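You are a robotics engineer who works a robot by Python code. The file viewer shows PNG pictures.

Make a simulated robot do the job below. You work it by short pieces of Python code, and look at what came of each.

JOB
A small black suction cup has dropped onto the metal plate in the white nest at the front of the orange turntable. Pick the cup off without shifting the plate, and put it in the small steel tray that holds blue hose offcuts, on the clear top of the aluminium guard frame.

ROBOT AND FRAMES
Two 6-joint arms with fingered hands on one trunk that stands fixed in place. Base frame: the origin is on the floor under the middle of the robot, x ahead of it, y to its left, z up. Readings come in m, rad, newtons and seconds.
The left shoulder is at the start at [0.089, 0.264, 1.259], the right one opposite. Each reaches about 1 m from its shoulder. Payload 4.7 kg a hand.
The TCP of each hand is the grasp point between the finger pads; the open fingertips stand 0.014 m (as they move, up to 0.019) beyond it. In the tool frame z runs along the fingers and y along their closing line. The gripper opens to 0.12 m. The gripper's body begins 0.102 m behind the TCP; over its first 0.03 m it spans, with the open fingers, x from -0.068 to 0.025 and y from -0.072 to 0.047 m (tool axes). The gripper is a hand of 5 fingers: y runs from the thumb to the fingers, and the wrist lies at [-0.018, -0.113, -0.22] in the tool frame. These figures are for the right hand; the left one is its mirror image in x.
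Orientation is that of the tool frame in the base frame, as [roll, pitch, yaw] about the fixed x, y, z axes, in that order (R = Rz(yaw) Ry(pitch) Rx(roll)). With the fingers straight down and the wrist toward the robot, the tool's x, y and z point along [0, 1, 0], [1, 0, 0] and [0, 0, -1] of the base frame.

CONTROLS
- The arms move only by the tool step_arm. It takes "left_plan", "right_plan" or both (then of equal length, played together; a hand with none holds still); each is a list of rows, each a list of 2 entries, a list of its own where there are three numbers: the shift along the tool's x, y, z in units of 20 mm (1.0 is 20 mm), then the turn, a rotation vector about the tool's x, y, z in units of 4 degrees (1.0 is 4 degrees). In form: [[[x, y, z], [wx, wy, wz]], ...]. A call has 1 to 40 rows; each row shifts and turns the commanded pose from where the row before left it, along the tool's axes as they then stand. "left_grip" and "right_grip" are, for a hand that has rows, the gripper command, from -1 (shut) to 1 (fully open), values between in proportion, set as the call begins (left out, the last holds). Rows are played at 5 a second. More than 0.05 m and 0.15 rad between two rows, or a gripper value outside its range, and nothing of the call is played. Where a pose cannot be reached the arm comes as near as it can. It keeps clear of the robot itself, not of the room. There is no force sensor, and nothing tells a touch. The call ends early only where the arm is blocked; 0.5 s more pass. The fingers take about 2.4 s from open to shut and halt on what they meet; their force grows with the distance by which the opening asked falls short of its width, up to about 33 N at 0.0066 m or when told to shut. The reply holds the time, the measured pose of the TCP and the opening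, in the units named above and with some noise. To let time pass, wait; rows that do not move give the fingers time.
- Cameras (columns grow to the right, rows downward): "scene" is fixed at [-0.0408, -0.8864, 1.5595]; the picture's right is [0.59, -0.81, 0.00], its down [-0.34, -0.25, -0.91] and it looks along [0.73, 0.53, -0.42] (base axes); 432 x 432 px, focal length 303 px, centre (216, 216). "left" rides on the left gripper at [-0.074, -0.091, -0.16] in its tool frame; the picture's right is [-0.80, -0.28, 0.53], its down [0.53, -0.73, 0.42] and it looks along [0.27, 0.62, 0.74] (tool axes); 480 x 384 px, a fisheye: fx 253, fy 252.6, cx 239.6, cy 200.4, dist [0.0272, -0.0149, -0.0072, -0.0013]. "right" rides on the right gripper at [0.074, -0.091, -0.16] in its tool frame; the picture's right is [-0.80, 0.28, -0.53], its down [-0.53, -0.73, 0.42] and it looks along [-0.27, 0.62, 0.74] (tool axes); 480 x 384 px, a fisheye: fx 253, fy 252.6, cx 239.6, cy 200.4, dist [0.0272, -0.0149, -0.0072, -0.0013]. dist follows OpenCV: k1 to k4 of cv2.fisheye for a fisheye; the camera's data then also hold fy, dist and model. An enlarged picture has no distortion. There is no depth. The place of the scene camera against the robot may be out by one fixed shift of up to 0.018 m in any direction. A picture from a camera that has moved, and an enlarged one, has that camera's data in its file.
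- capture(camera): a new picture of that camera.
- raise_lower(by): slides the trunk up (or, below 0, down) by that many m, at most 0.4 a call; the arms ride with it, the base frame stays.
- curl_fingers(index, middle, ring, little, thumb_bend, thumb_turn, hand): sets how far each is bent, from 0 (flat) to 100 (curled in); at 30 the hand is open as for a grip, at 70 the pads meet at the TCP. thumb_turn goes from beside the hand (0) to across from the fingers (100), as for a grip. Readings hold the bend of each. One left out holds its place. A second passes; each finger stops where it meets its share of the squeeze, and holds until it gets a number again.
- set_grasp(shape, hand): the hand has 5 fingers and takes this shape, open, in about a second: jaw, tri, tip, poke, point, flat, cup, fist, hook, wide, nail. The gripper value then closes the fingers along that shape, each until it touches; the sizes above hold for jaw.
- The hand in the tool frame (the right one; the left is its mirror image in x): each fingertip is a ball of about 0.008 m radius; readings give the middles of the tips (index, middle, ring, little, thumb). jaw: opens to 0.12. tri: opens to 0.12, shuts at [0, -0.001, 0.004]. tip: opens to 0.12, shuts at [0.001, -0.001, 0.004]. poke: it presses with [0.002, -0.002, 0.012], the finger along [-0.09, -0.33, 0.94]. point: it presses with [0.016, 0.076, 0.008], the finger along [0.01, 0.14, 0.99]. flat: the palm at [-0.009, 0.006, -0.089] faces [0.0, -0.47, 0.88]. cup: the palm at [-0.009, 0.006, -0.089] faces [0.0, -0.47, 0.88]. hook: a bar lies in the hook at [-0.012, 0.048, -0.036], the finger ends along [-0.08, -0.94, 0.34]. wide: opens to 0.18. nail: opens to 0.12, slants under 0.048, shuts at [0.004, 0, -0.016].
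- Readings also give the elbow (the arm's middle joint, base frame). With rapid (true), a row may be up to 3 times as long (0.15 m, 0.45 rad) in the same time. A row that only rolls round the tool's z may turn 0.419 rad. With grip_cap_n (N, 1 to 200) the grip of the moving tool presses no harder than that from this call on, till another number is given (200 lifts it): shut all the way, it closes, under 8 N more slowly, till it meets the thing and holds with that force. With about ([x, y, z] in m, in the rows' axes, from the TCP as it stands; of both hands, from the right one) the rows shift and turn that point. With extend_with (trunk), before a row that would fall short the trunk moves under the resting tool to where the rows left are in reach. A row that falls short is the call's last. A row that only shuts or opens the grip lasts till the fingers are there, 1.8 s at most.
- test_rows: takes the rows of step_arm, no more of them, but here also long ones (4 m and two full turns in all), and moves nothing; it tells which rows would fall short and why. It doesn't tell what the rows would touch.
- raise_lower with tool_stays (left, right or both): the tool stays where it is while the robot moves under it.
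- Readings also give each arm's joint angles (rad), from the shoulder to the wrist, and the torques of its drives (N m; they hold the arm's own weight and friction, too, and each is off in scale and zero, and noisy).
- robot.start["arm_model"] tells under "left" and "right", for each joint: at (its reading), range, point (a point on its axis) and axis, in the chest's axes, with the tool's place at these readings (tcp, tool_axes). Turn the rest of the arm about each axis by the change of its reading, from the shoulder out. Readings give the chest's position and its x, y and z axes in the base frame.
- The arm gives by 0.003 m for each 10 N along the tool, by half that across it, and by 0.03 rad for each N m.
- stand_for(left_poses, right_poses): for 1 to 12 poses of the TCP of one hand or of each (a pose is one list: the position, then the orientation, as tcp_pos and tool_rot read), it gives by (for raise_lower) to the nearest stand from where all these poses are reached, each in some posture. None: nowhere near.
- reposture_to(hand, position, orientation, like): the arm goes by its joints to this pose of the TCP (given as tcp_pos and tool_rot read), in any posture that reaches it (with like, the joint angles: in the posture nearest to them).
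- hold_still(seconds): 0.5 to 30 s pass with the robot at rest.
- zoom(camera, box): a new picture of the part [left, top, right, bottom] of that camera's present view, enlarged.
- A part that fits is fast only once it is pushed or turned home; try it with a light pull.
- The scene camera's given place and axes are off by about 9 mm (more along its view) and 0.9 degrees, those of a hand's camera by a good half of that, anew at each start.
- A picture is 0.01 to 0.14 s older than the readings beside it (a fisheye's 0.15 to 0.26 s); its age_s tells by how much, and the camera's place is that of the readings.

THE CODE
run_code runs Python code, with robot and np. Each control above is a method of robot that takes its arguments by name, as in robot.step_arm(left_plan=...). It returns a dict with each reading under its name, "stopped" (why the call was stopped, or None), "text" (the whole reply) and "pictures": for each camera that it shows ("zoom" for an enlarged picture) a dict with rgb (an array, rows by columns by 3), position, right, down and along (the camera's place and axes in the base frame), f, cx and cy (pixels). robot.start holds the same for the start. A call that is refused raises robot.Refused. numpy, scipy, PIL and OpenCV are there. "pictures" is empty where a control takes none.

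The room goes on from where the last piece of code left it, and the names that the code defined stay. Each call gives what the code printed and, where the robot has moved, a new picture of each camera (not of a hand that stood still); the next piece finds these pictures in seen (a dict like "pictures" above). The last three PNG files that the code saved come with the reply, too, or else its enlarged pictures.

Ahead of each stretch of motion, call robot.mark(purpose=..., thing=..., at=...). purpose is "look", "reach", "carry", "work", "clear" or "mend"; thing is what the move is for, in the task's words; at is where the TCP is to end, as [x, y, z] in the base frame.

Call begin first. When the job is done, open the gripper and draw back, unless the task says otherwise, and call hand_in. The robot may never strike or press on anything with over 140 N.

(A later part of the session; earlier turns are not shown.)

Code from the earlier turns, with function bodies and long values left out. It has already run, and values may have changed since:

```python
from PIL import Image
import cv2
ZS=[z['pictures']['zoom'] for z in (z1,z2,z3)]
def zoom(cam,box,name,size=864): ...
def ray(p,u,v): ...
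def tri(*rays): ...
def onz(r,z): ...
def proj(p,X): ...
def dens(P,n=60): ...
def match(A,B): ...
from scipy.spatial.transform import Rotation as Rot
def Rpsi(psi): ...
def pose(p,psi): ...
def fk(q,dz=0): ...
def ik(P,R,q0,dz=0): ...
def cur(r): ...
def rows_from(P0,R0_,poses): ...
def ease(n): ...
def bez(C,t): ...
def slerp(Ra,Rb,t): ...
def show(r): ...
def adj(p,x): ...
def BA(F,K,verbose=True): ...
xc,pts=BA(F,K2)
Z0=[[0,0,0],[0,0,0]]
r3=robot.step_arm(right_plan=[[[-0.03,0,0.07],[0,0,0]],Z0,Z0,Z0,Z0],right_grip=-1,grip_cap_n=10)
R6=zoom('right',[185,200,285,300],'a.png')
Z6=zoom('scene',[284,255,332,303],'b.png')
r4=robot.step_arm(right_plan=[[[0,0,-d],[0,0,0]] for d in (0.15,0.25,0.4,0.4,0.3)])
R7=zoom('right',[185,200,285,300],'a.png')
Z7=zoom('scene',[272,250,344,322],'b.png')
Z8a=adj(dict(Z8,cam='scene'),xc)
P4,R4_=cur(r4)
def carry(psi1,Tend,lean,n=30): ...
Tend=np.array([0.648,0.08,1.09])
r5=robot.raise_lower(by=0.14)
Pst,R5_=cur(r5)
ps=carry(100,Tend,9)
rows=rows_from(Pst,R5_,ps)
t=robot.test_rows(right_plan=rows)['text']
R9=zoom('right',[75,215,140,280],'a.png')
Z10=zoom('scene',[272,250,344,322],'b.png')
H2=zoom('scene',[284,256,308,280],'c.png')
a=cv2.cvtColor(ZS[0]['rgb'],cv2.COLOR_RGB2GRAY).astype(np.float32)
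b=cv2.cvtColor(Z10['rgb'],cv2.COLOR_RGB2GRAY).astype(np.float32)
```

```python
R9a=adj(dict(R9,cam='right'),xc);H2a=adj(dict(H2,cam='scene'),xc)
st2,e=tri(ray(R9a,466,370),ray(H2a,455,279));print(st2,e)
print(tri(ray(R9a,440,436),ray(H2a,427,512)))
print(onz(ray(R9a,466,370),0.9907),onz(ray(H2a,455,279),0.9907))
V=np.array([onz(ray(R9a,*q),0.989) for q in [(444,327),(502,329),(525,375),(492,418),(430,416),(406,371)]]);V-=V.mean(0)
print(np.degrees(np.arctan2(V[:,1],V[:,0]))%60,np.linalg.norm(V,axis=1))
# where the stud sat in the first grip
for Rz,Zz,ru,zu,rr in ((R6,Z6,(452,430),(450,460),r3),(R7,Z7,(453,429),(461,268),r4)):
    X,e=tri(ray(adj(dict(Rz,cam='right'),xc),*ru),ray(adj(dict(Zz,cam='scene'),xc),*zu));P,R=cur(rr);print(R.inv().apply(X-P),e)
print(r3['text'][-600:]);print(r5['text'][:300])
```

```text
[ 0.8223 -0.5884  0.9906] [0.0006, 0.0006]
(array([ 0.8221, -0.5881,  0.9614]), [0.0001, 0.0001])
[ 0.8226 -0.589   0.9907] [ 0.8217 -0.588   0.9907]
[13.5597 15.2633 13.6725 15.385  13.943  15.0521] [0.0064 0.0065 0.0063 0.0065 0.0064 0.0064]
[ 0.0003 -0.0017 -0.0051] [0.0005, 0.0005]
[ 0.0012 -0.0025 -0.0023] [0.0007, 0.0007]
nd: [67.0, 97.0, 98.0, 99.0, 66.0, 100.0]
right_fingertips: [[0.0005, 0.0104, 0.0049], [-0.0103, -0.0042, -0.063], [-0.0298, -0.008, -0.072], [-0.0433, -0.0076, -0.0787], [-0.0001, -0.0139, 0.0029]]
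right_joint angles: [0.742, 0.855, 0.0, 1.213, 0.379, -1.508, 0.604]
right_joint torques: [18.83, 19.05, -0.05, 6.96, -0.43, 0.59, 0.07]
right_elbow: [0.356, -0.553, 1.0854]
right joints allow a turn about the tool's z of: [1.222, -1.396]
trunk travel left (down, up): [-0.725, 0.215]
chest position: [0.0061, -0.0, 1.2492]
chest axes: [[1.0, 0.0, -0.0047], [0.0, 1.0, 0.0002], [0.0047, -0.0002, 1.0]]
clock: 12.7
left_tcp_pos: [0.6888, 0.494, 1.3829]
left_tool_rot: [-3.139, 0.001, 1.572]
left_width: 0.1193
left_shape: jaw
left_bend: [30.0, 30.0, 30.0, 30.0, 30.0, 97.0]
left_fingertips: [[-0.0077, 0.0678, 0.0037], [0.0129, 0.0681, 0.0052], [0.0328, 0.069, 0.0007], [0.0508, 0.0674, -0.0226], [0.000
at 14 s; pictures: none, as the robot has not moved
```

```python
P0,Ra=cur(r5)
Rb=Rpsi(-15.5);T=np.array([st2[0],st2[1],1.025])
poses=[(bez([P0,[0.81,-0.60,1.09],T],t),slerp(Ra,Rb,t)) for t in ease(10)]
rows=rows_from(P0,Ra,poses)
t=robot.test_rows(right_plan=rows+[[[0,0,1.9],[0,0,0]]])['text'];print(t)
if t.startswith('every row'):
    robot.mark(purpose='mend',thing='black suction cup',at=T.tolist())
    r=robot.set_grasp(shape='tri',hand='right');show(r)
    r7=robot.step_arm(right_plan=rows,right_grip=-0.5);show(r7)
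    R10=zoom('right',[170,200,290,320],'a.png')
    Z11=zoom('scene',[270,232,324,286],'b.png')
    P,R=cur(r7);print('stud in tool',R.inv().apply(st2-P), proj(adj(dict(R10,cam='right'),xc),st2))
```

```text
every row is in reach
right fingertips at the last pose, as now bent (base frame): [[0.83, -0.588, 0.984], [0.816, -0.597, 1.048], [0.807, -0.615, 1.058], [0.802, -0.627, 1.065], [0.815, -0.586, 0.985]]
stopped None
clock 14.7
right_tcp_pos [0.7558, -0.6571, 1.1575]
right_tool_rot [3.141, -0.001, 0.825]
right_width 0.1123
right_bend [32.0, 33.0, 96.0, 97.0, 33.0, 98.0]
right_fingertips [[0.0072, 0.0632, 0.0058], [-0.0098, 0.0631, 0.0048], [-0.0291, -0.0076, -0.0675], [-0.0429, -0.009, -0.0753], [0.0, -0.0661, 0.0024]]
right_joint angles [0.777, 0.878, 0.0, 1.222, 0.394, -1.553, 0.595]
right_elbow [0.358, -0.5552, 1.241]
chest position [0.007, -0.0002, 1.389]
stopped None
clock 17.3
right_tcp_pos [0.8224, -0.588, 1.027]
right_tool_rot [3.139, -0.002, 1.294]
right_width 0.0273
right_bend [60.0, 60.0, 95.0, 96.0, 61.0, 100.0]
right_fingertips [[0.0096, 0.0235, 0.0046], [-0.0093, 0.0229, 0.0052], [-0.0288, -0.0076, -0.0663], [-0.0429, -0.009, -0.0734], [0.0006, -0.0235, 0.0034]]
right_joint angles [0.784, 0.702, 0.0, 0.927, 0.524, -1.157, 0.105]
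right_elbow [0.3865, -0.4982, 1.2005]
chest position [0.0073, 0.0001, 1.389]
a.png {'position': array([ 0.753 , -0.4928,  1.1859]), 'right': array([ 0.0474, -0.8499,  0.5249]), 'down': array([-0.8491, -0.311 , -0.4271]), 'along': array([ 0.5262, -0.4254, -0.7363]), 'f': 915.4, 'cx': 279.5, 'cy': 1.2, 'age_s': 0.235, 's': 1.8} (480, 480, 3)
b.png {'position': array([-0.0408, -0.8864,  1.5595]), 'right': array([ 0.5874, -0.8093,  0.    ]), 'down': array([-0.343 , -0.2489, -0.9058]), 'along': array([ 0.7331,  0.532 , -0.4238]), 'f': 2420.6, 'cx': -432.0, 'cy': -128.0, 'age_s': 0.124, 's': 2.0} (432, 432, 3)
stud in tool [-0.0005 -0.0001  0.0364] [342.2708 407.3164]
at 17 s; pictures: scene, right, a.png, b.png
```

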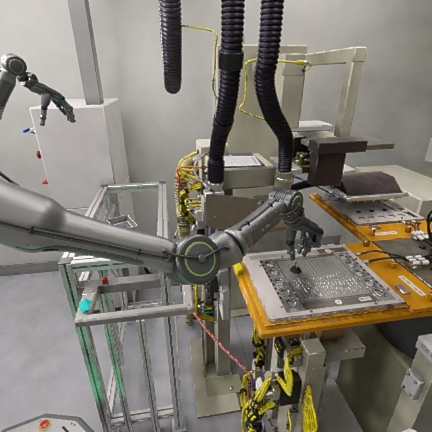

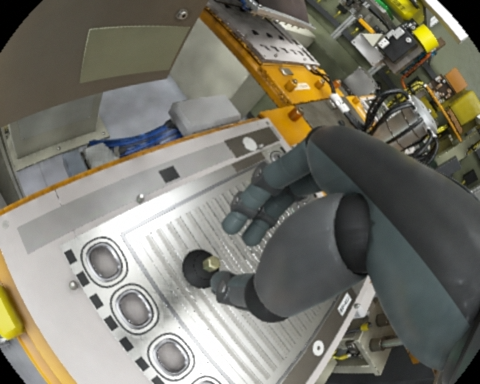

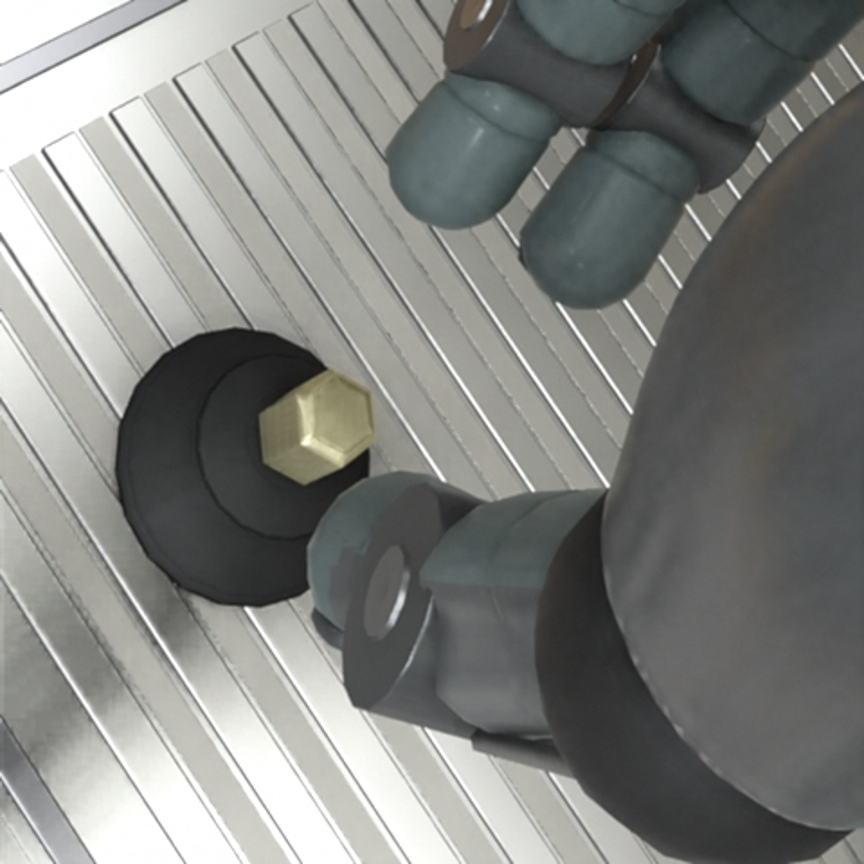

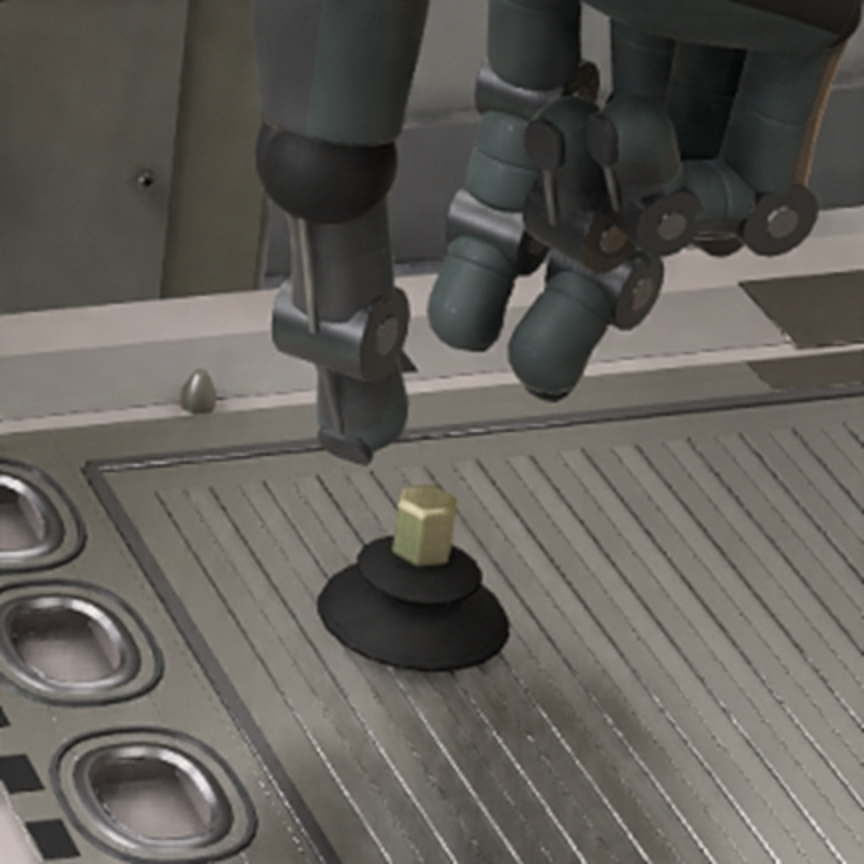

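```python
robot.mark(purpose='mend',thing='black suction cup',at=[float(st2[0]),float(st2[1]),0.989])
e=np.diff(np.r_[0,ease(5)])
r8=robot.step_arm(right_plan=[[[0,-0.0005*k/0.02,0.036*k/0.02],[0,0,0]] for k in e]);show(r8)
P,R=cur(r8);print('stud in tool',R.inv().apply(st2-P))
if 0.987<P[2]<0.9915:
    r9=robot.step_arm(right_plan=[Z0],right_grip=-1,grip_cap_n=6);show(r9)
R11=zoom('right',[185,200,285,300],'a.png')
Z12=zoom('scene',[276,244,316,284],'b.png')
```

```text
stopped None
clock 18.7
right_tcp_pos [0.8241, -0.5878, 0.9913]
right_tool_rot [3.139, -0.003, 1.294]
right_width 0.0275
right_bend [60.0, 60.0, 95.0, 96.0, 61.0, 100.0]
right_fingertips [[0.01, 0.0246, 0.005], [-0.0093, 0.0229, 0.0052], [-0.0288, -0.0076, -0.0663], [-0.0429, -0.009, -0.0734], [0.0006, -0.0235, 0.0034]]
right_joint angles [0.773, 0.674, 0.0, 0.855, 0.517, -1.077, 0.08]
right_elbow [0.3867, -0.4905, 1.192]
chest position [0.0073, 0.0002, 1.389]
stud in tool [-0.0011 -0.0016  0.0006]
stopped None
clock 20.6
right_tcp_pos [0.8242, -0.5878, 0.9912]
right_tool_rot [3.137, -0.003, 1.294]
right_width 0.0008
right_bend [68.0, 68.0, 99.0, 100.0, 70.0, 100.0]
right_fingertips [[0.0101, 0.0119, 0.0054], [-0.0094, 0.01, 0.0051], [-0.0286, -0.0076, -0.0729], [-0.0438, -0.0079, -0.0791], [0.0002, -0.0115, 0.0041]]
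right_joint angles [0.771, 0.674, 0.0, 0.855, 0.515, -1.075, 0.08]
right_elbow [0.3867, -0.4905, 1.192]
chest position [0.0072, 0.0002, 1.389]
a.png {'position': array([ 0.7545, -0.4928,  1.1501]), 'right': array([ 0.0466, -0.8506,  0.5238]), 'down': array([-0.8483, -0.3106, -0.4289]), 'along': array([ 0.5274, -0.4243, -0.7361]), 'f': 1136.7, 'cx': 262.4, 'cy': 1.5, 'age_s': 0.219, 's': 1.8} (480, 480, 3)
b.png {'position': array([-0.0408, -0.8864,  1.5595]), 'right': array([ 0.5874, -0.8093,  0.    ]), 'down': array([-0.343 , -0.2489, -0.9058]), 'along': array([ 0.7331,  0.532 , -0.4238]), 'f': 3267.8, 'cx': -648.0, 'cy': -302.4, 'age_s': 0.109, 's': 2.0} (432, 432, 3)
at 21 s; pictures: scene, right, a.png, b.png
```

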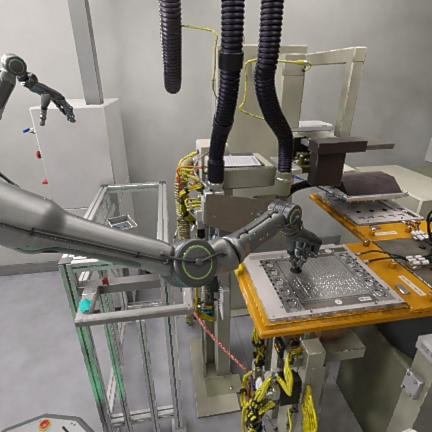

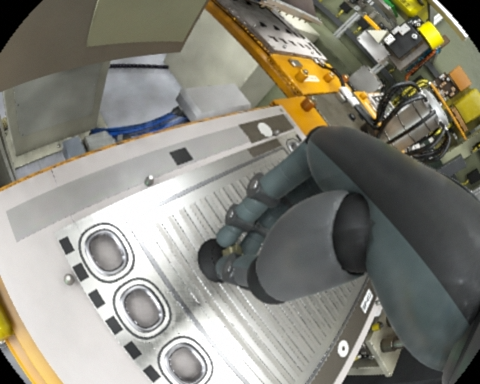

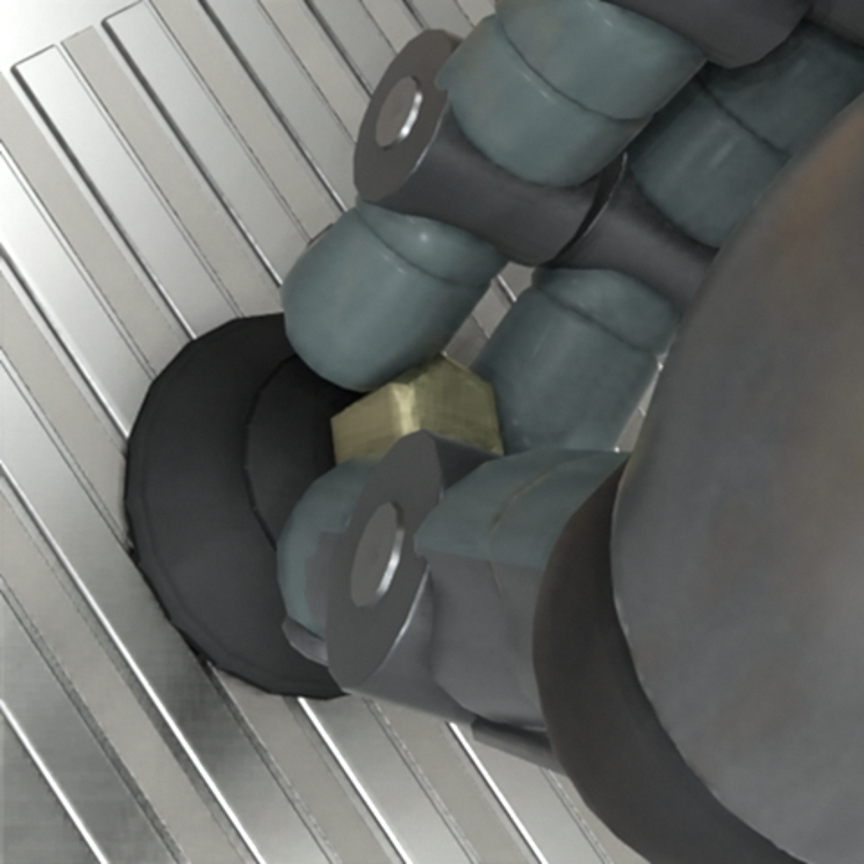

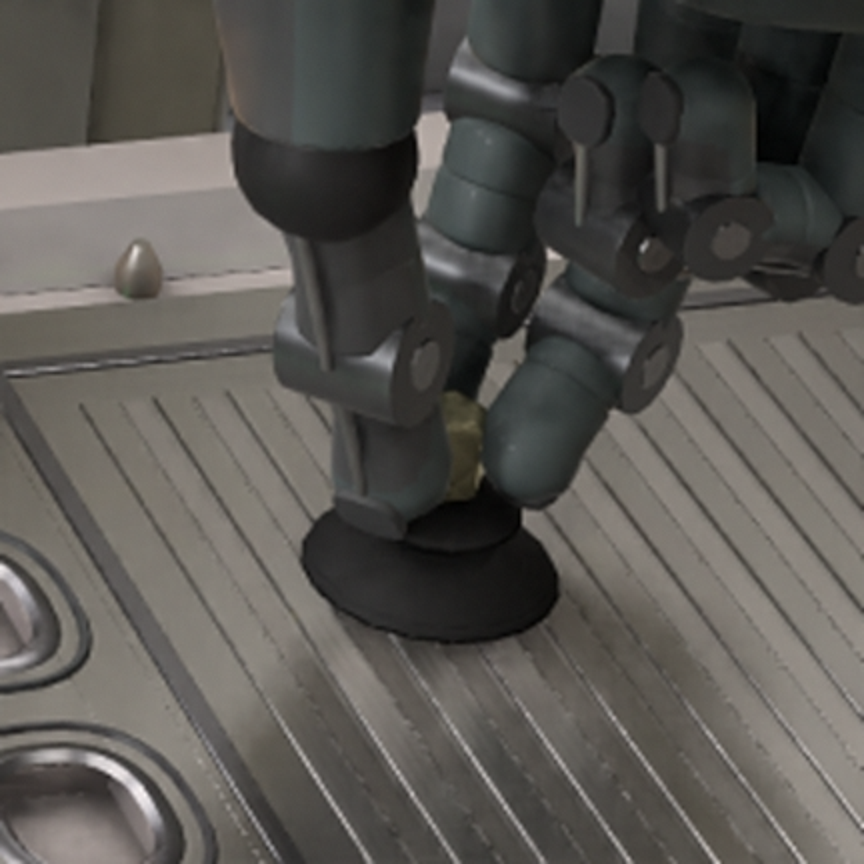

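```python
robot.mark(purpose='carry',thing='black suction cup',at=[0.824,-0.588,1.011])
r10=robot.step_arm(right_plan=[[[0,0,-d],[0,0,0]] for d in (0.15,0.3,0.35,0.2)]);show(r10)
R12=zoom('right',[185,200,285,300],'a.png')
r11=robot.hold_still(seconds=4);show(r11)
R13=zoom('right',[185,200,285,300],'b.png')
Z13=zoom('scene',[276,244,316,284],'c.png')
```

```text
stopped None
clock 22.1
right_tcp_pos [0.823, -0.5883, 1.0113]
right_tool_rot [3.137, -0.003, 1.294]
right_width 0.0019
right_bend [68.0, 68.0, 100.0, 100.0, 70.0, 100.0]
right_fingertips [[0.0101, 0.0119, 0.0054], [-0.0094, 0.01, 0.0051], [-0.0306, -0.007, -0.0747], [-0.0437, -0.0077, -0.0807], [0.0002, -0.0115, 0.0041]]
right_joint angles [0.778, 0.689, 0.0, 0.895, 0.52, -1.121, 0.094]
right_elbow [0.386, -0.495, 1.1972]
chest position [0.0073, 0.0002, 1.389]
a.png {'position': array([ 0.7539, -0.4927,  1.1712]), 'right': array([ 0.0479, -0.8505,  0.5238]), 'down': array([-0.8481, -0.3117, -0.4286]), 'along': array([ 0.5278, -0.4236, -0.7362]), 'f': 1136.7, 'cx': 262.4, 'cy': 1.5, 'age_s': 0.239, 's': 1.8} (480, 480, 3)
stopped None
clock 26.1
right_tcp_pos [0.8229, -0.5883, 1.0113]
right_tool_rot [3.137, -0.003, 1.294]
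right_width 0.0019
right_bend [68.0, 68.0, 100.0, 100.0, 70.0, 100.0]
right_fingertips [[0.0101, 0.0119, 0.0054], [-0.0094, 0.01, 0.0051], [-0.0306, -0.007, -0.0747], [-0.0437, -0.0077, -0.0807], [0.0002, -0.0115, 0.0041]]
right_joint angles [0.778, 0.689, 0.0, 0.895, 0.52, -1.121, 0.094]
right_elbow [0.386, -0.495, 1.1972]
chest position [0.0072, 0.0002, 1.389]
b.png {'position': array([ 0.7539, -0.4927,  1.1713]), 'right': array([ 0.0482, -0.8505,  0.5238]), 'down': array([-0.8483, -0.3117, -0.4282]), 'along': array([ 0.5274, -0.4236, -0.7365]), 'f': 1136.7, 'cx': 262.4, 'cy': 1.5, 'age_s': 0.215, 's': 1.8} (480, 480, 3)
c.png {'position': array([-0.0408, -0.8864,  1.5595]), 'right': array([ 0.5874, -0.8093,  0.    ]), 'down': array([-0.343 , -0.2489, -0.9058]), 'along': array([ 0.7331,  0.532 , -0.4238]), 'f': 3267.8, 'cx': -648.0, 'cy': -302.4, 'age_s': 0.104, 's': 2.0} (432, 432, 3)
at 26 s; pictures: scene, right, a.png, b.png, c.png
```

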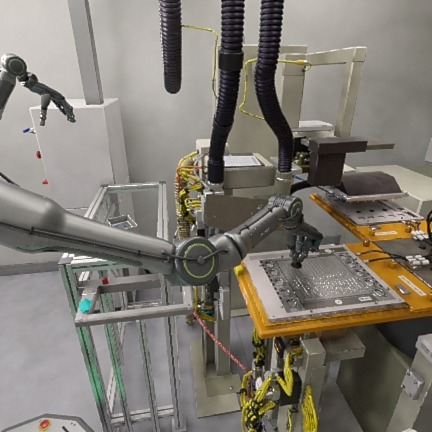

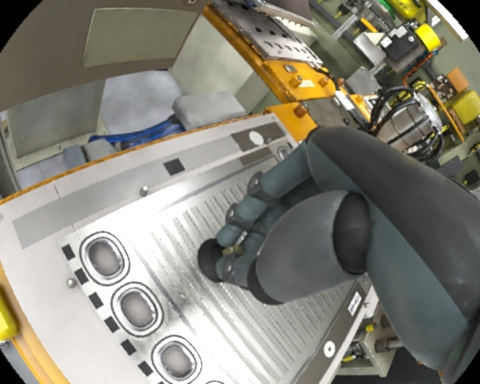

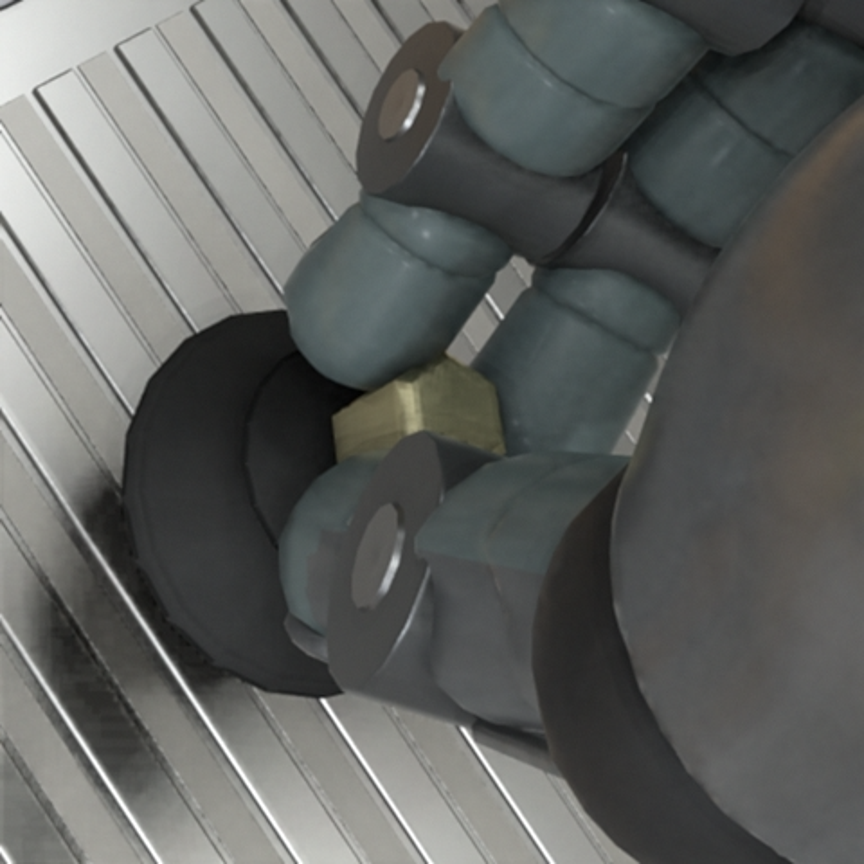

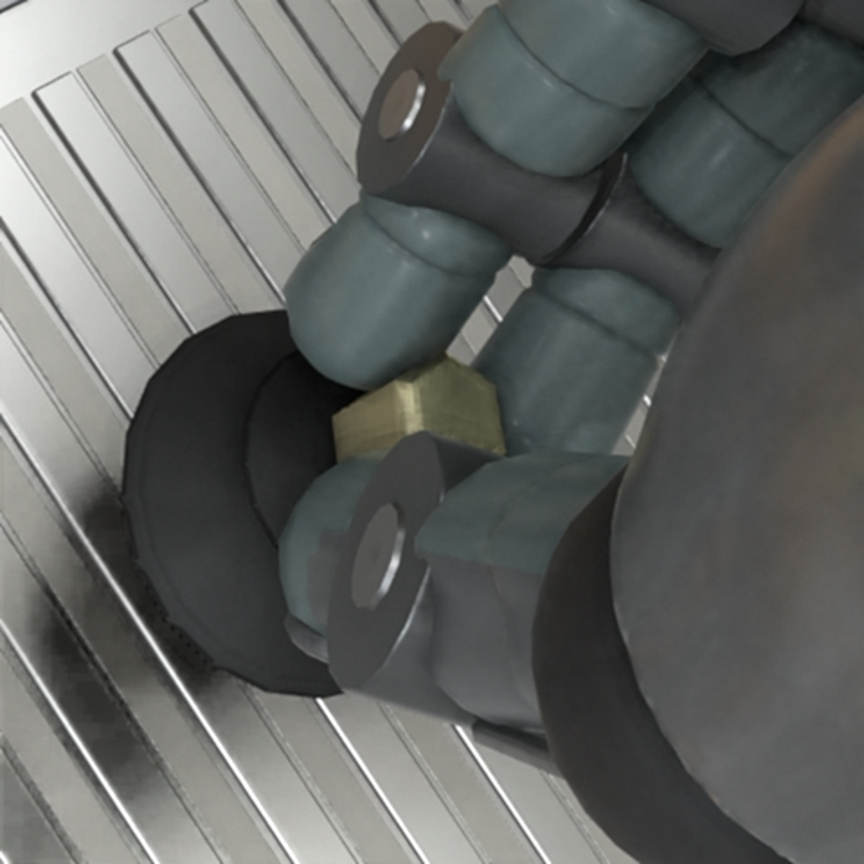

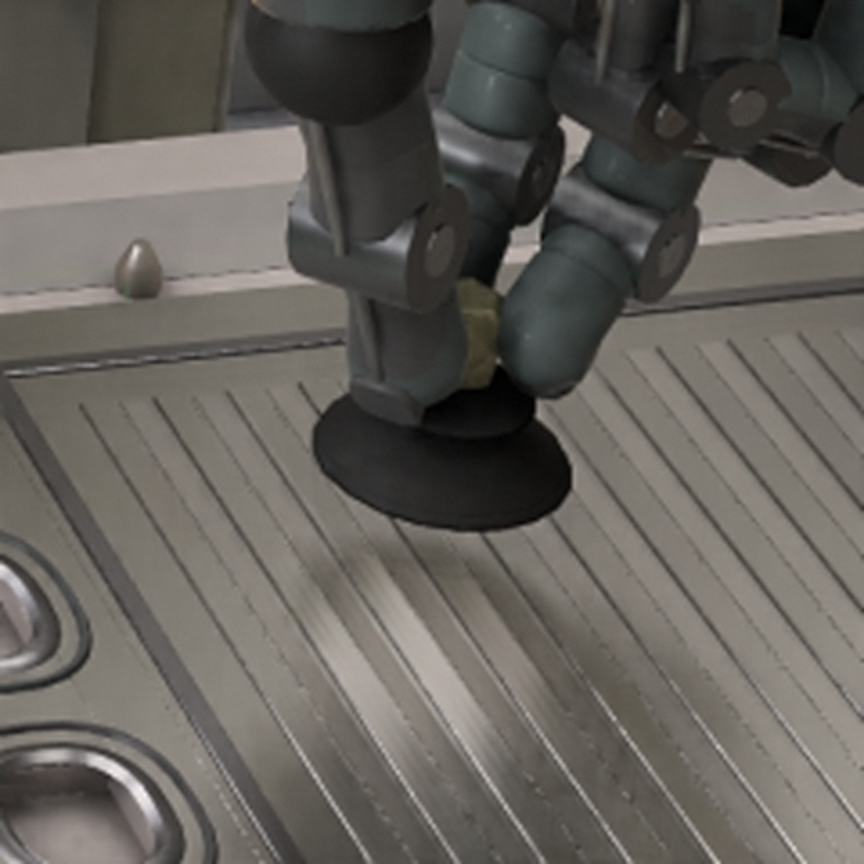

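```python
Pst,Rst=cur(r11)
Tend=np.array([0.648,0.08,1.09])
def carry2(n=36,psi1=100,lean=9):
    out=[]
    for t in ease(n):
        p=bez([Pst,[0.72,-0.60,1.13],[0.52,-0.46,1.10],[0.56,-0.09,1.11],Tend],t)
        a=np.radians(lean)*np.sin(np.pi*t**2)
        h=np.arctan2(p[1]+0.264,p[0]-0.089)
        L=Rot.from_rotvec(a*np.array([np.sin(h),-np.cos(h),0]))
        out.append((p,L*Rpsi(-15.5+(psi1+15.5)*t)))
    return out
ps=carry2()
obs=np.array([np.array([0.754,-0.266,z])+s*np.array([0.226,-0.224,0]) for s in np.linspace(0,1,15) for z in (1.06,1.1,1.14,1.19)]+
  [[0.76,-0.23,1.15],[0.79,-0.17,1.12],[0.83,-0.10,1.1],[0.78,-0.27,1.25],[0.78,-0.29,1.34],[0.74,-0.34,1.42],[0.71,-0.38,1.48],[0.80,-0.483,1.46],[0.86,-0.47,1.42],[0.70,-0.51,1.52],[0.71,-0.17,1.49]])
hp=np.array([[0.074,-0.091,-0.16],[0.028,0.06,-0.09],[-0.068,0.05,-0.06],[0.02,0.05,-0.03],[0,0,0.03],[-0.018,-0.113,-0.22]])
q=np.array(r11['right_joint angles'])
for p,R in ps[::2]:
    d=np.linalg.norm((p+R.apply(hp))[:,None]-obs[None],axis=2).min(1)
    q,e=ik(p,R.as_matrix(),q,0.14)
    print(p,d.round(3),fk(q,0.14)[2][3],round(q[5],3))
rows=rows_from(Pst,Rst,ps)
print(max(np.linalg.norm(r[0]) for r in rows)*0.02,max(np.linalg.norm(r[1]) for r in rows)*4)
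print(robot.test_rows(right_plan=rows+[[[0,0,2],[0,0,0]]]*2)['text'])
```

```text
[ 0.8221 -0.5884  1.0122] [0.162 0.127 0.219 0.14  0.197 0.256] [ 0.3928 -0.4922  1.2004] -1.108
[ 0.8157 -0.5888  1.0191] [0.17  0.132 0.221 0.143 0.199 0.26 ] [ 0.3862 -0.4992  1.1986] -1.134
[ 0.8025 -0.5885  1.0317] [0.186 0.139 0.224 0.15  0.204 0.258] [ 0.3732 -0.5126  1.1955] -1.178
[ 0.7819 -0.5849  1.0475] [0.209 0.147 0.228 0.161 0.211 0.259] [ 0.3537 -0.5307  1.1918] -1.232
[ 0.7541 -0.5749  1.0639] [0.237 0.158 0.231 0.17  0.221 0.259] [ 0.3285 -0.5515  1.1882] -1.285
[ 0.7206 -0.5549  1.0788] [0.264 0.166 0.229 0.177 0.229 0.254] [ 0.2995 -0.5718  1.1852] -1.326
[ 0.6843 -0.5219  1.0904] [0.28  0.166 0.219 0.179 0.23  0.254] [ 0.2716 -0.5876  1.1817] -1.353
[ 0.649  -0.4743  1.0983] [0.294 0.159 0.199 0.169 0.221 0.26 ] [ 0.2521 -0.5932  1.1739] -1.38
[ 0.6189 -0.4123  1.1027] [0.306 0.141 0.163 0.148 0.198 0.273] [ 0.2497 -0.581   1.1547] -1.439
[ 0.5974 -0.3389  1.1044] [0.31  0.148 0.116 0.143 0.17  0.265] [ 0.2682 -0.5412  1.1213] -1.551
[ 0.5862 -0.2589  1.1043] [0.308 0.187 0.095 0.17  0.164 0.256] [ 0.3003 -0.4688  1.084 ] -1.704
[ 0.5852 -0.1785  1.103 ] [0.302 0.227 0.126 0.207 0.187 0.246] [ 0.3306 -0.3757  1.0607] -1.85
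[ 0.5924 -0.1039  1.1011] [0.295 0.266 0.168 0.24  0.211 0.239] [ 0.3514 -0.2871  1.0593] -1.947
[ 0.6048 -0.0402  1.0986] [0.291 0.295 0.199 0.268 0.23  0.217] [ 0.367  -0.2214  1.0747] -1.987
[0.6191 0.0099 1.096 ] [0.285 0.309 0.224 0.283 0.239 0.207] [ 0.3825 -0.1802  1.0978] -1.984
[0.6322 0.0457 1.0934] [0.284 0.32  0.248 0.296 0.248 0.213] [ 0.3978 -0.1565  1.122 ] -1.961
[0.6421 0.0681 1.0913] [0.282 0.327 0.266 0.305 0.255 0.223] [ 0.4102 -0.1437  1.1422] -1.936
[0.6473 0.0787 1.0902] [0.28  0.331 0.274 0.309 0.259 0.23 ] [ 0.4169 -0.1379  1.1538] -1.92
0.04068236074872116 5.1046222081557415
every row is in reach
right fingertips at the last pose, as now bent (base frame): [[0.633, 0.088, 1.004], [0.653, 0.091, 1.004], [0.676, 0.078, 1.084], [0.689, 0.08, 1.09], [0.647, 0.068, 1.005]]
at 26 s; pictures: scene
```

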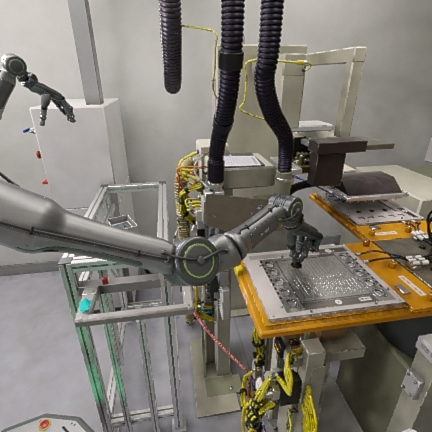

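```python
robot.mark(purpose='carry',thing='black suction cup',at=Tend.tolist())
r12=robot.step_arm(right_plan=rows);show(r12)
R14=zoom('right',[110,180,290,360],'a.png')
Z14=zoom('scene',[86,178,158,250],'b.png')
```

```text
stopped None
clock 34.4
right_tcp_pos [0.6452, 0.0801, 1.0897]
right_tool_rot [-3.138, -0.003, -2.966]
right_width 0.0019
right_bend [69.0, 69.0, 100.0, 100.0, 69.0, 100.0]
right_fingertips [[0.0102, 0.0102, 0.0044], [-0.0112, 0.0094, 0.0045], [-0.0304, -0.005, -0.0782], [-0.0447, -0.0057, -0.0847], [0.0012, -0.0099, 0.0035]]
right_joint angles [0.937, -0.176, 0.0, 1.314, 0.688, -1.946, -1.028]
right_elbow [0.4118, -0.137, 1.1484]
chest position [0.0073, 0.0033, 1.3881]
a.png {'position': array([ 0.588 , -0.0226,  1.2479]), 'right': array([0.7439, 0.4182, 0.5213]), 'down': array([ 0.651 , -0.6297, -0.4239]), 'along': array([ 0.151 ,  0.6547, -0.7407]), 'f': 534.7, 'cx': 353.2, 'cy': 47.0, 'age_s': 0.218, 's': 1.8} (480, 480, 3)
b.png {'position': array([-0.0408, -0.8864,  1.5595]), 'right': array([ 0.5874, -0.8093,  0.    ]), 'down': array([-0.343 , -0.2489, -0.9058]), 'along': array([ 0.7331,  0.532 , -0.4238]), 'f': 1815.4, 'cx': 780.0, 'cy': 228.0, 'age_s': 0.074, 's': 2.0} (432, 432, 3)
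at 34 s; pictures: scene, right, a.png, b.png
```

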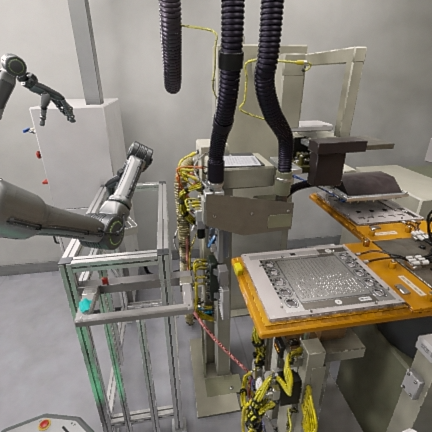

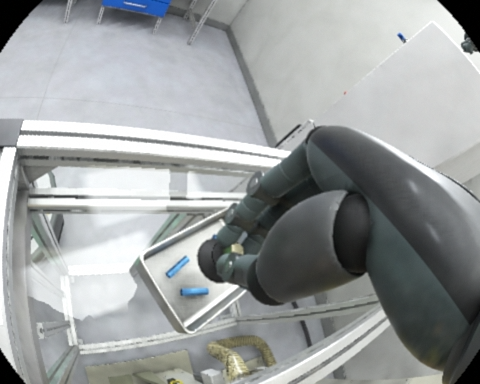

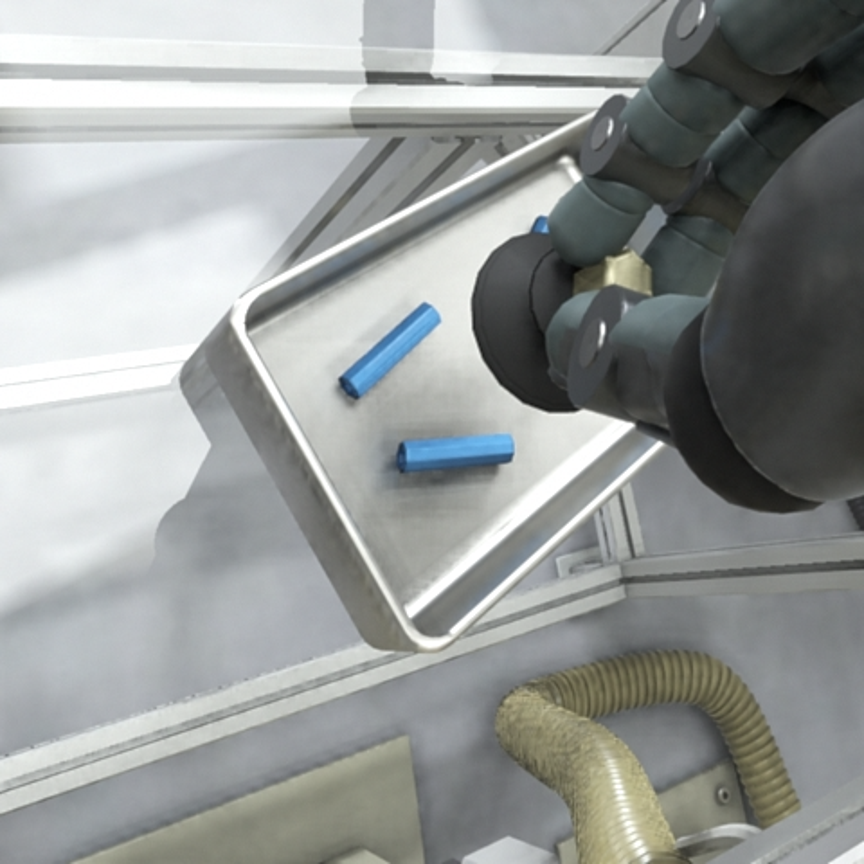

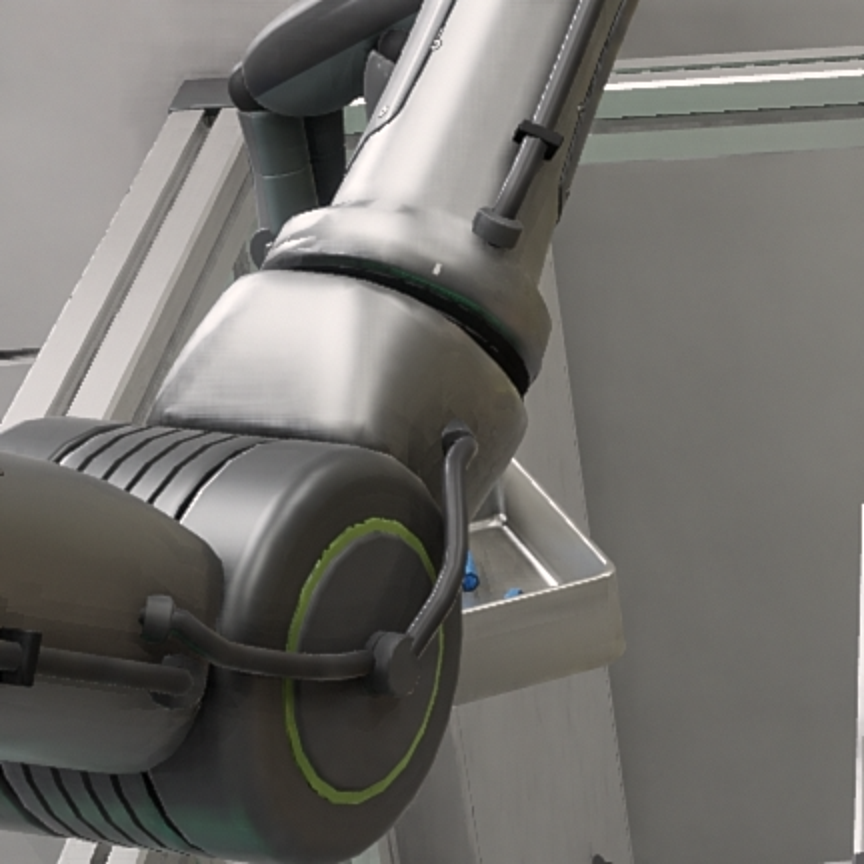

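```python
Ra_=adj(dict(R14,cam='right'),xc)
for n,a,b in [('rim NL',(238,305),(322,560)),('rim NR',(432,646),(703,462)),('A far',(431,312),(376,540)),('B far',(512,445),(556,496)),('C far',(541,222),(292,468))]:
    print(n,tri(ray(Ra_,*a),ray(Z8a,*b)))
```

```text
rim NL (array([0.591 , 0.0548, 1.016 ]), [0.0002, 0.0002])
rim NR (array([0.6696, 0.0233, 1.0165]), [0.0001, 0.0001])
A far (array([0.6305, 0.0916, 0.9931]), [0.0004, 0.0004])
B far (array([0.6694, 0.0769, 0.9925]), [0.0006, 0.0006])
C far (array([0.6414, 0.1352, 0.9941]), [0.0009, 0.0009])
at 34 s; pictures: none, as the robot has not moved
```

```python
rim=np.array([onz(ray(Z8a,*q),1.0163) for q in [(322,560),(703,462),(522,266),(168,352)]]);print(rim)
zc=0.990
A=[onz(ray(Ra_,*q),zc) for q in [(433,314),(348,386)]];B=[onz(ray(Ra_,*q),zc) for q in [(513,449),(402,457)]]
C=[onz(ray(Z8a,*q),zc) for q in [(289,472),(392,497)]];D=[onz(ray(Z8a,*q),zc) for q in [(467,424),(487,476)]]
print(A,B,C,D,sep='\n')
print('floor far corner',[onz(ray(Z8a,540,388),z) for z in (0.982,0.985,0.988)])
print('floor near corner',[onz(ray(Ra_,409,612),z) for z in (0.982,0.985,0.988)])
print('offcut dia',np.linalg.norm(onz(ray(Ra_,455,436),zc)-onz(ray(Ra_,455,471),zc)))
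def sd(p,a,b):
    a,b=a[:2],b[:2];t=np.clip((p-a)@(b-a)/((b-a)@(b-a)),0,1);return np.linalg.norm(p-a-t*(b-a))
best=[]
for x in np.arange(0.6,0.7,0.001):
    for y in np.arange(0.04,0.15,0.001):
        p=np.array([x,y])
        if cv2.pointPolygonTest(rim[:,:2].astype(np.float32),(float(x),float(y)),False)<0: continue
        dw=min(sd(p,rim[i],rim[(i+1)%4]) for i in range(4))-0.002
        do=min(sd(p,*s) for s in (A,B,C,D))-0.004
        best.append((min(dw,do),x,y,dw,do))
best.sort(reverse=True);print(np.array(best[:5]))
img=np.full((800,800,3),255,np.uint8)
f=lambda p:(int(400-(p[1]-0.09)*4500),int(400-(p[0]-0.65)*4500))
cv2.polylines(img,[np.array([f(p) for p in rim])],True,(0,0,0),3)
for s in (A,B,C,D): cv2.line(img,f(s[0]),f(s[1]),(0,100,255),36)
cv2.circle(img,f(best[0][1:3]),90,(255,0,0),2)
Image.fromarray(img).save('a.png')
R15=zoom('right',[185,200,285,300],'b.png')
```

```text
[[0.5908 0.0541 1.0163]
 [0.6697 0.0236 1.0163]
 [0.7153 0.1416 1.0163]
 [0.6363 0.1704 1.0163]]
[array([0.6321, 0.0926, 0.99  ]), array([0.625 , 0.0636, 0.99  ])]
[array([0.6715, 0.0768, 0.99  ]), array([0.647 , 0.0579, 0.99  ])]
[array([0.6441, 0.1424, 0.99  ]), array([0.6498, 0.1121, 0.99  ])]
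[array([0.6845, 0.1289, 0.99  ]), array([0.6694, 0.1028, 0.99  ])]
floor far corner [array([0.7177, 0.1447, 0.982 ]), array([0.7138, 0.1393, 0.985 ]), array([0.71 , 0.134, 0.988])]
floor near corner [array([0.6718, 0.0322, 0.982 ]), array([0.6709, 0.0316, 0.985 ]), array([0.67  , 0.0311, 0.988 ])]
offcut dia 0.008657774417999026
[[0.017  0.653  0.089  0.0372 0.017 ]
 [0.0169 0.666  0.139  0.0174 0.0169]
 [0.0168 0.653  0.09   0.0375 0.0168]
 [0.0166 0.666  0.138  0.0183 0.0166]
 [0.0164 0.666  0.14   0.0164 0.0171]]
b.png {'position': array([ 0.588 , -0.0226,  1.2479]), 'right': array([0.7439, 0.4182, 0.5213]), 'down': array([ 0.651 , -0.6297, -0.4239]), 'along': array([ 0.151 ,  0.6547, -0.7407]), 'f': 1136.7, 'cx': 262.4, 'cy': 1.5, 'age_s': 0.218, 's': 1.8} (480, 480, 3)
at 34 s; pictures: a.png, b.png
```

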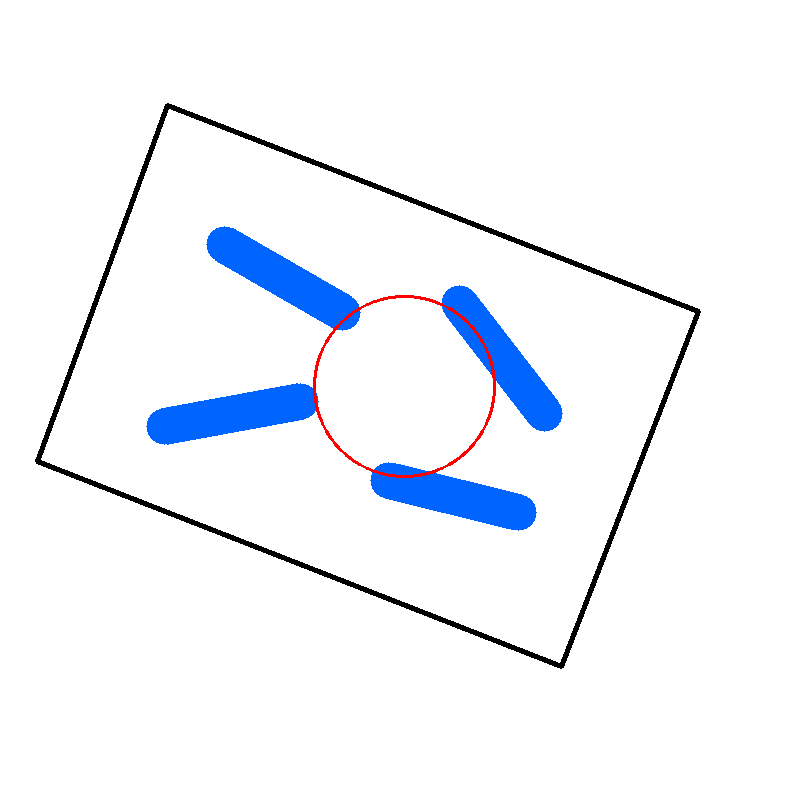

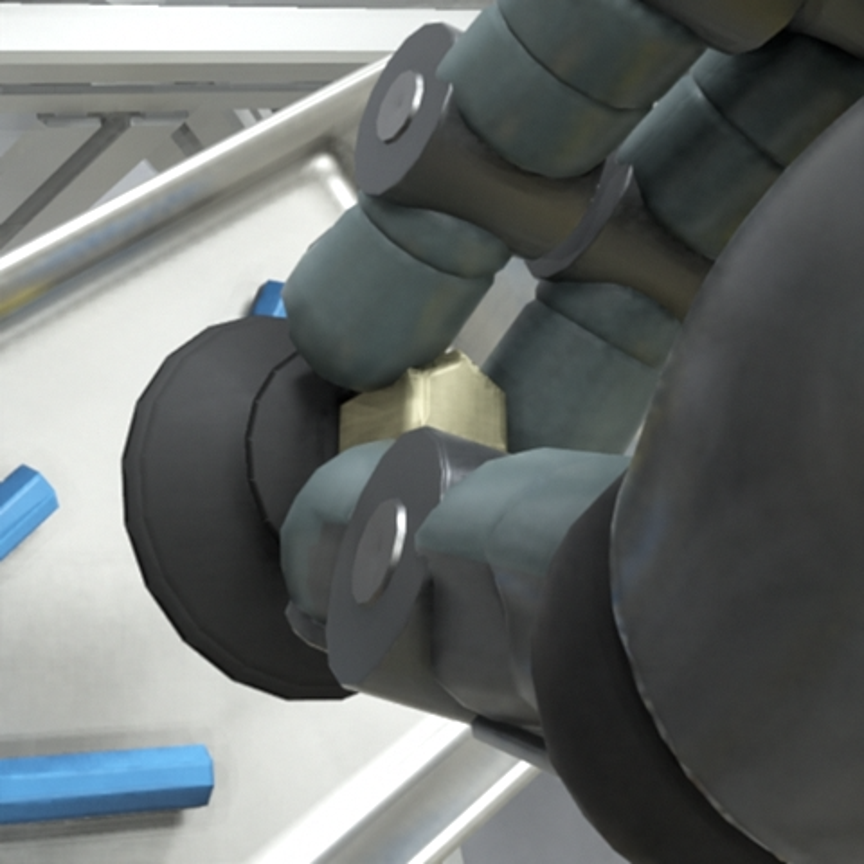

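```python
P0,Rn=cur(r12)
T=np.array([0.653,0.089,1.0225])
poses=[(bez([P0,[T[0],T[1],1.06],T],t),Rn) for t in ease(9)]
robot.mark(purpose='carry',thing='black suction cup',at=T.tolist())
r13=robot.step_arm(right_plan=rows_from(P0,Rn,poses));show(r13)
R16=zoom('right',[130,170,300,340],'a.png')
Z16=zoom('scene',[98,200,146,248],'b.png')
L16=zoom('left',[400,130,480,230],'c.png')
```

```text
stopped None
clock 36.7
right_tcp_pos [0.6531, 0.0885, 1.0248]
right_tool_rot [-3.138, -0.001, -2.966]
right_width 0.0
right_bend [69.0, 69.0, 100.0, 100.0, 70.0, 100.0]
right_fingertips [[0.0088, 0.0104, 0.0046], [-0.0108, 0.0092, 0.0054], [-0.0304, -0.005, -0.0782], [-0.0447, -0.0057, -0.0847], [-0.0004, -0.0099, 0.0038]]
right_joint angles [0.887, -0.195, 0.0, 1.19, 0.625, -1.82, -1.15]
right_elbow [0.3987, -0.1326, 1.1369]
chest position [0.0066, 0.0037, 1.3885]
a.png {'position': array([ 0.5968, -0.0135,  1.1823]), 'right': array([0.7436, 0.4187, 0.5212]), 'down': array([ 0.6513, -0.6294, -0.4237]), 'along': array([ 0.1507,  0.6546, -0.7408]), 'f': 610.5, 'cx': 314.8, 'cy': 78.4, 'age_s': 0.246, 's': 1.8} (480, 480, 3)
b.png {'position': array([-0.0408, -0.8864,  1.5595]), 'right': array([ 0.5874, -0.8093,  0.    ]), 'down': array([-0.343 , -0.2489, -0.9058]), 'along': array([ 0.7331,  0.532 , -0.4238]), 'f': 2723.2, 'cx': 1062.0, 'cy': 144.0, 'age_s': 0.069, 's': 2.0} (432, 432, 3)
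c.png {'position': array([0.598 , 0.4228, 1.5439]), 'right': array([-0.2796, -0.8044, -0.5242]), 'down': array([-0.7339,  0.531 , -0.4235]), 'along': array([ 0.6191,  0.2663, -0.7388]), 'f': 667.7, 'cx': -487.0, 'cy': 324.4, 'age_s': 0.237, 's': 1.8} (480, 480, 3)
at 37 s; pictures: scene, right, a.png, b.png, c.png
```

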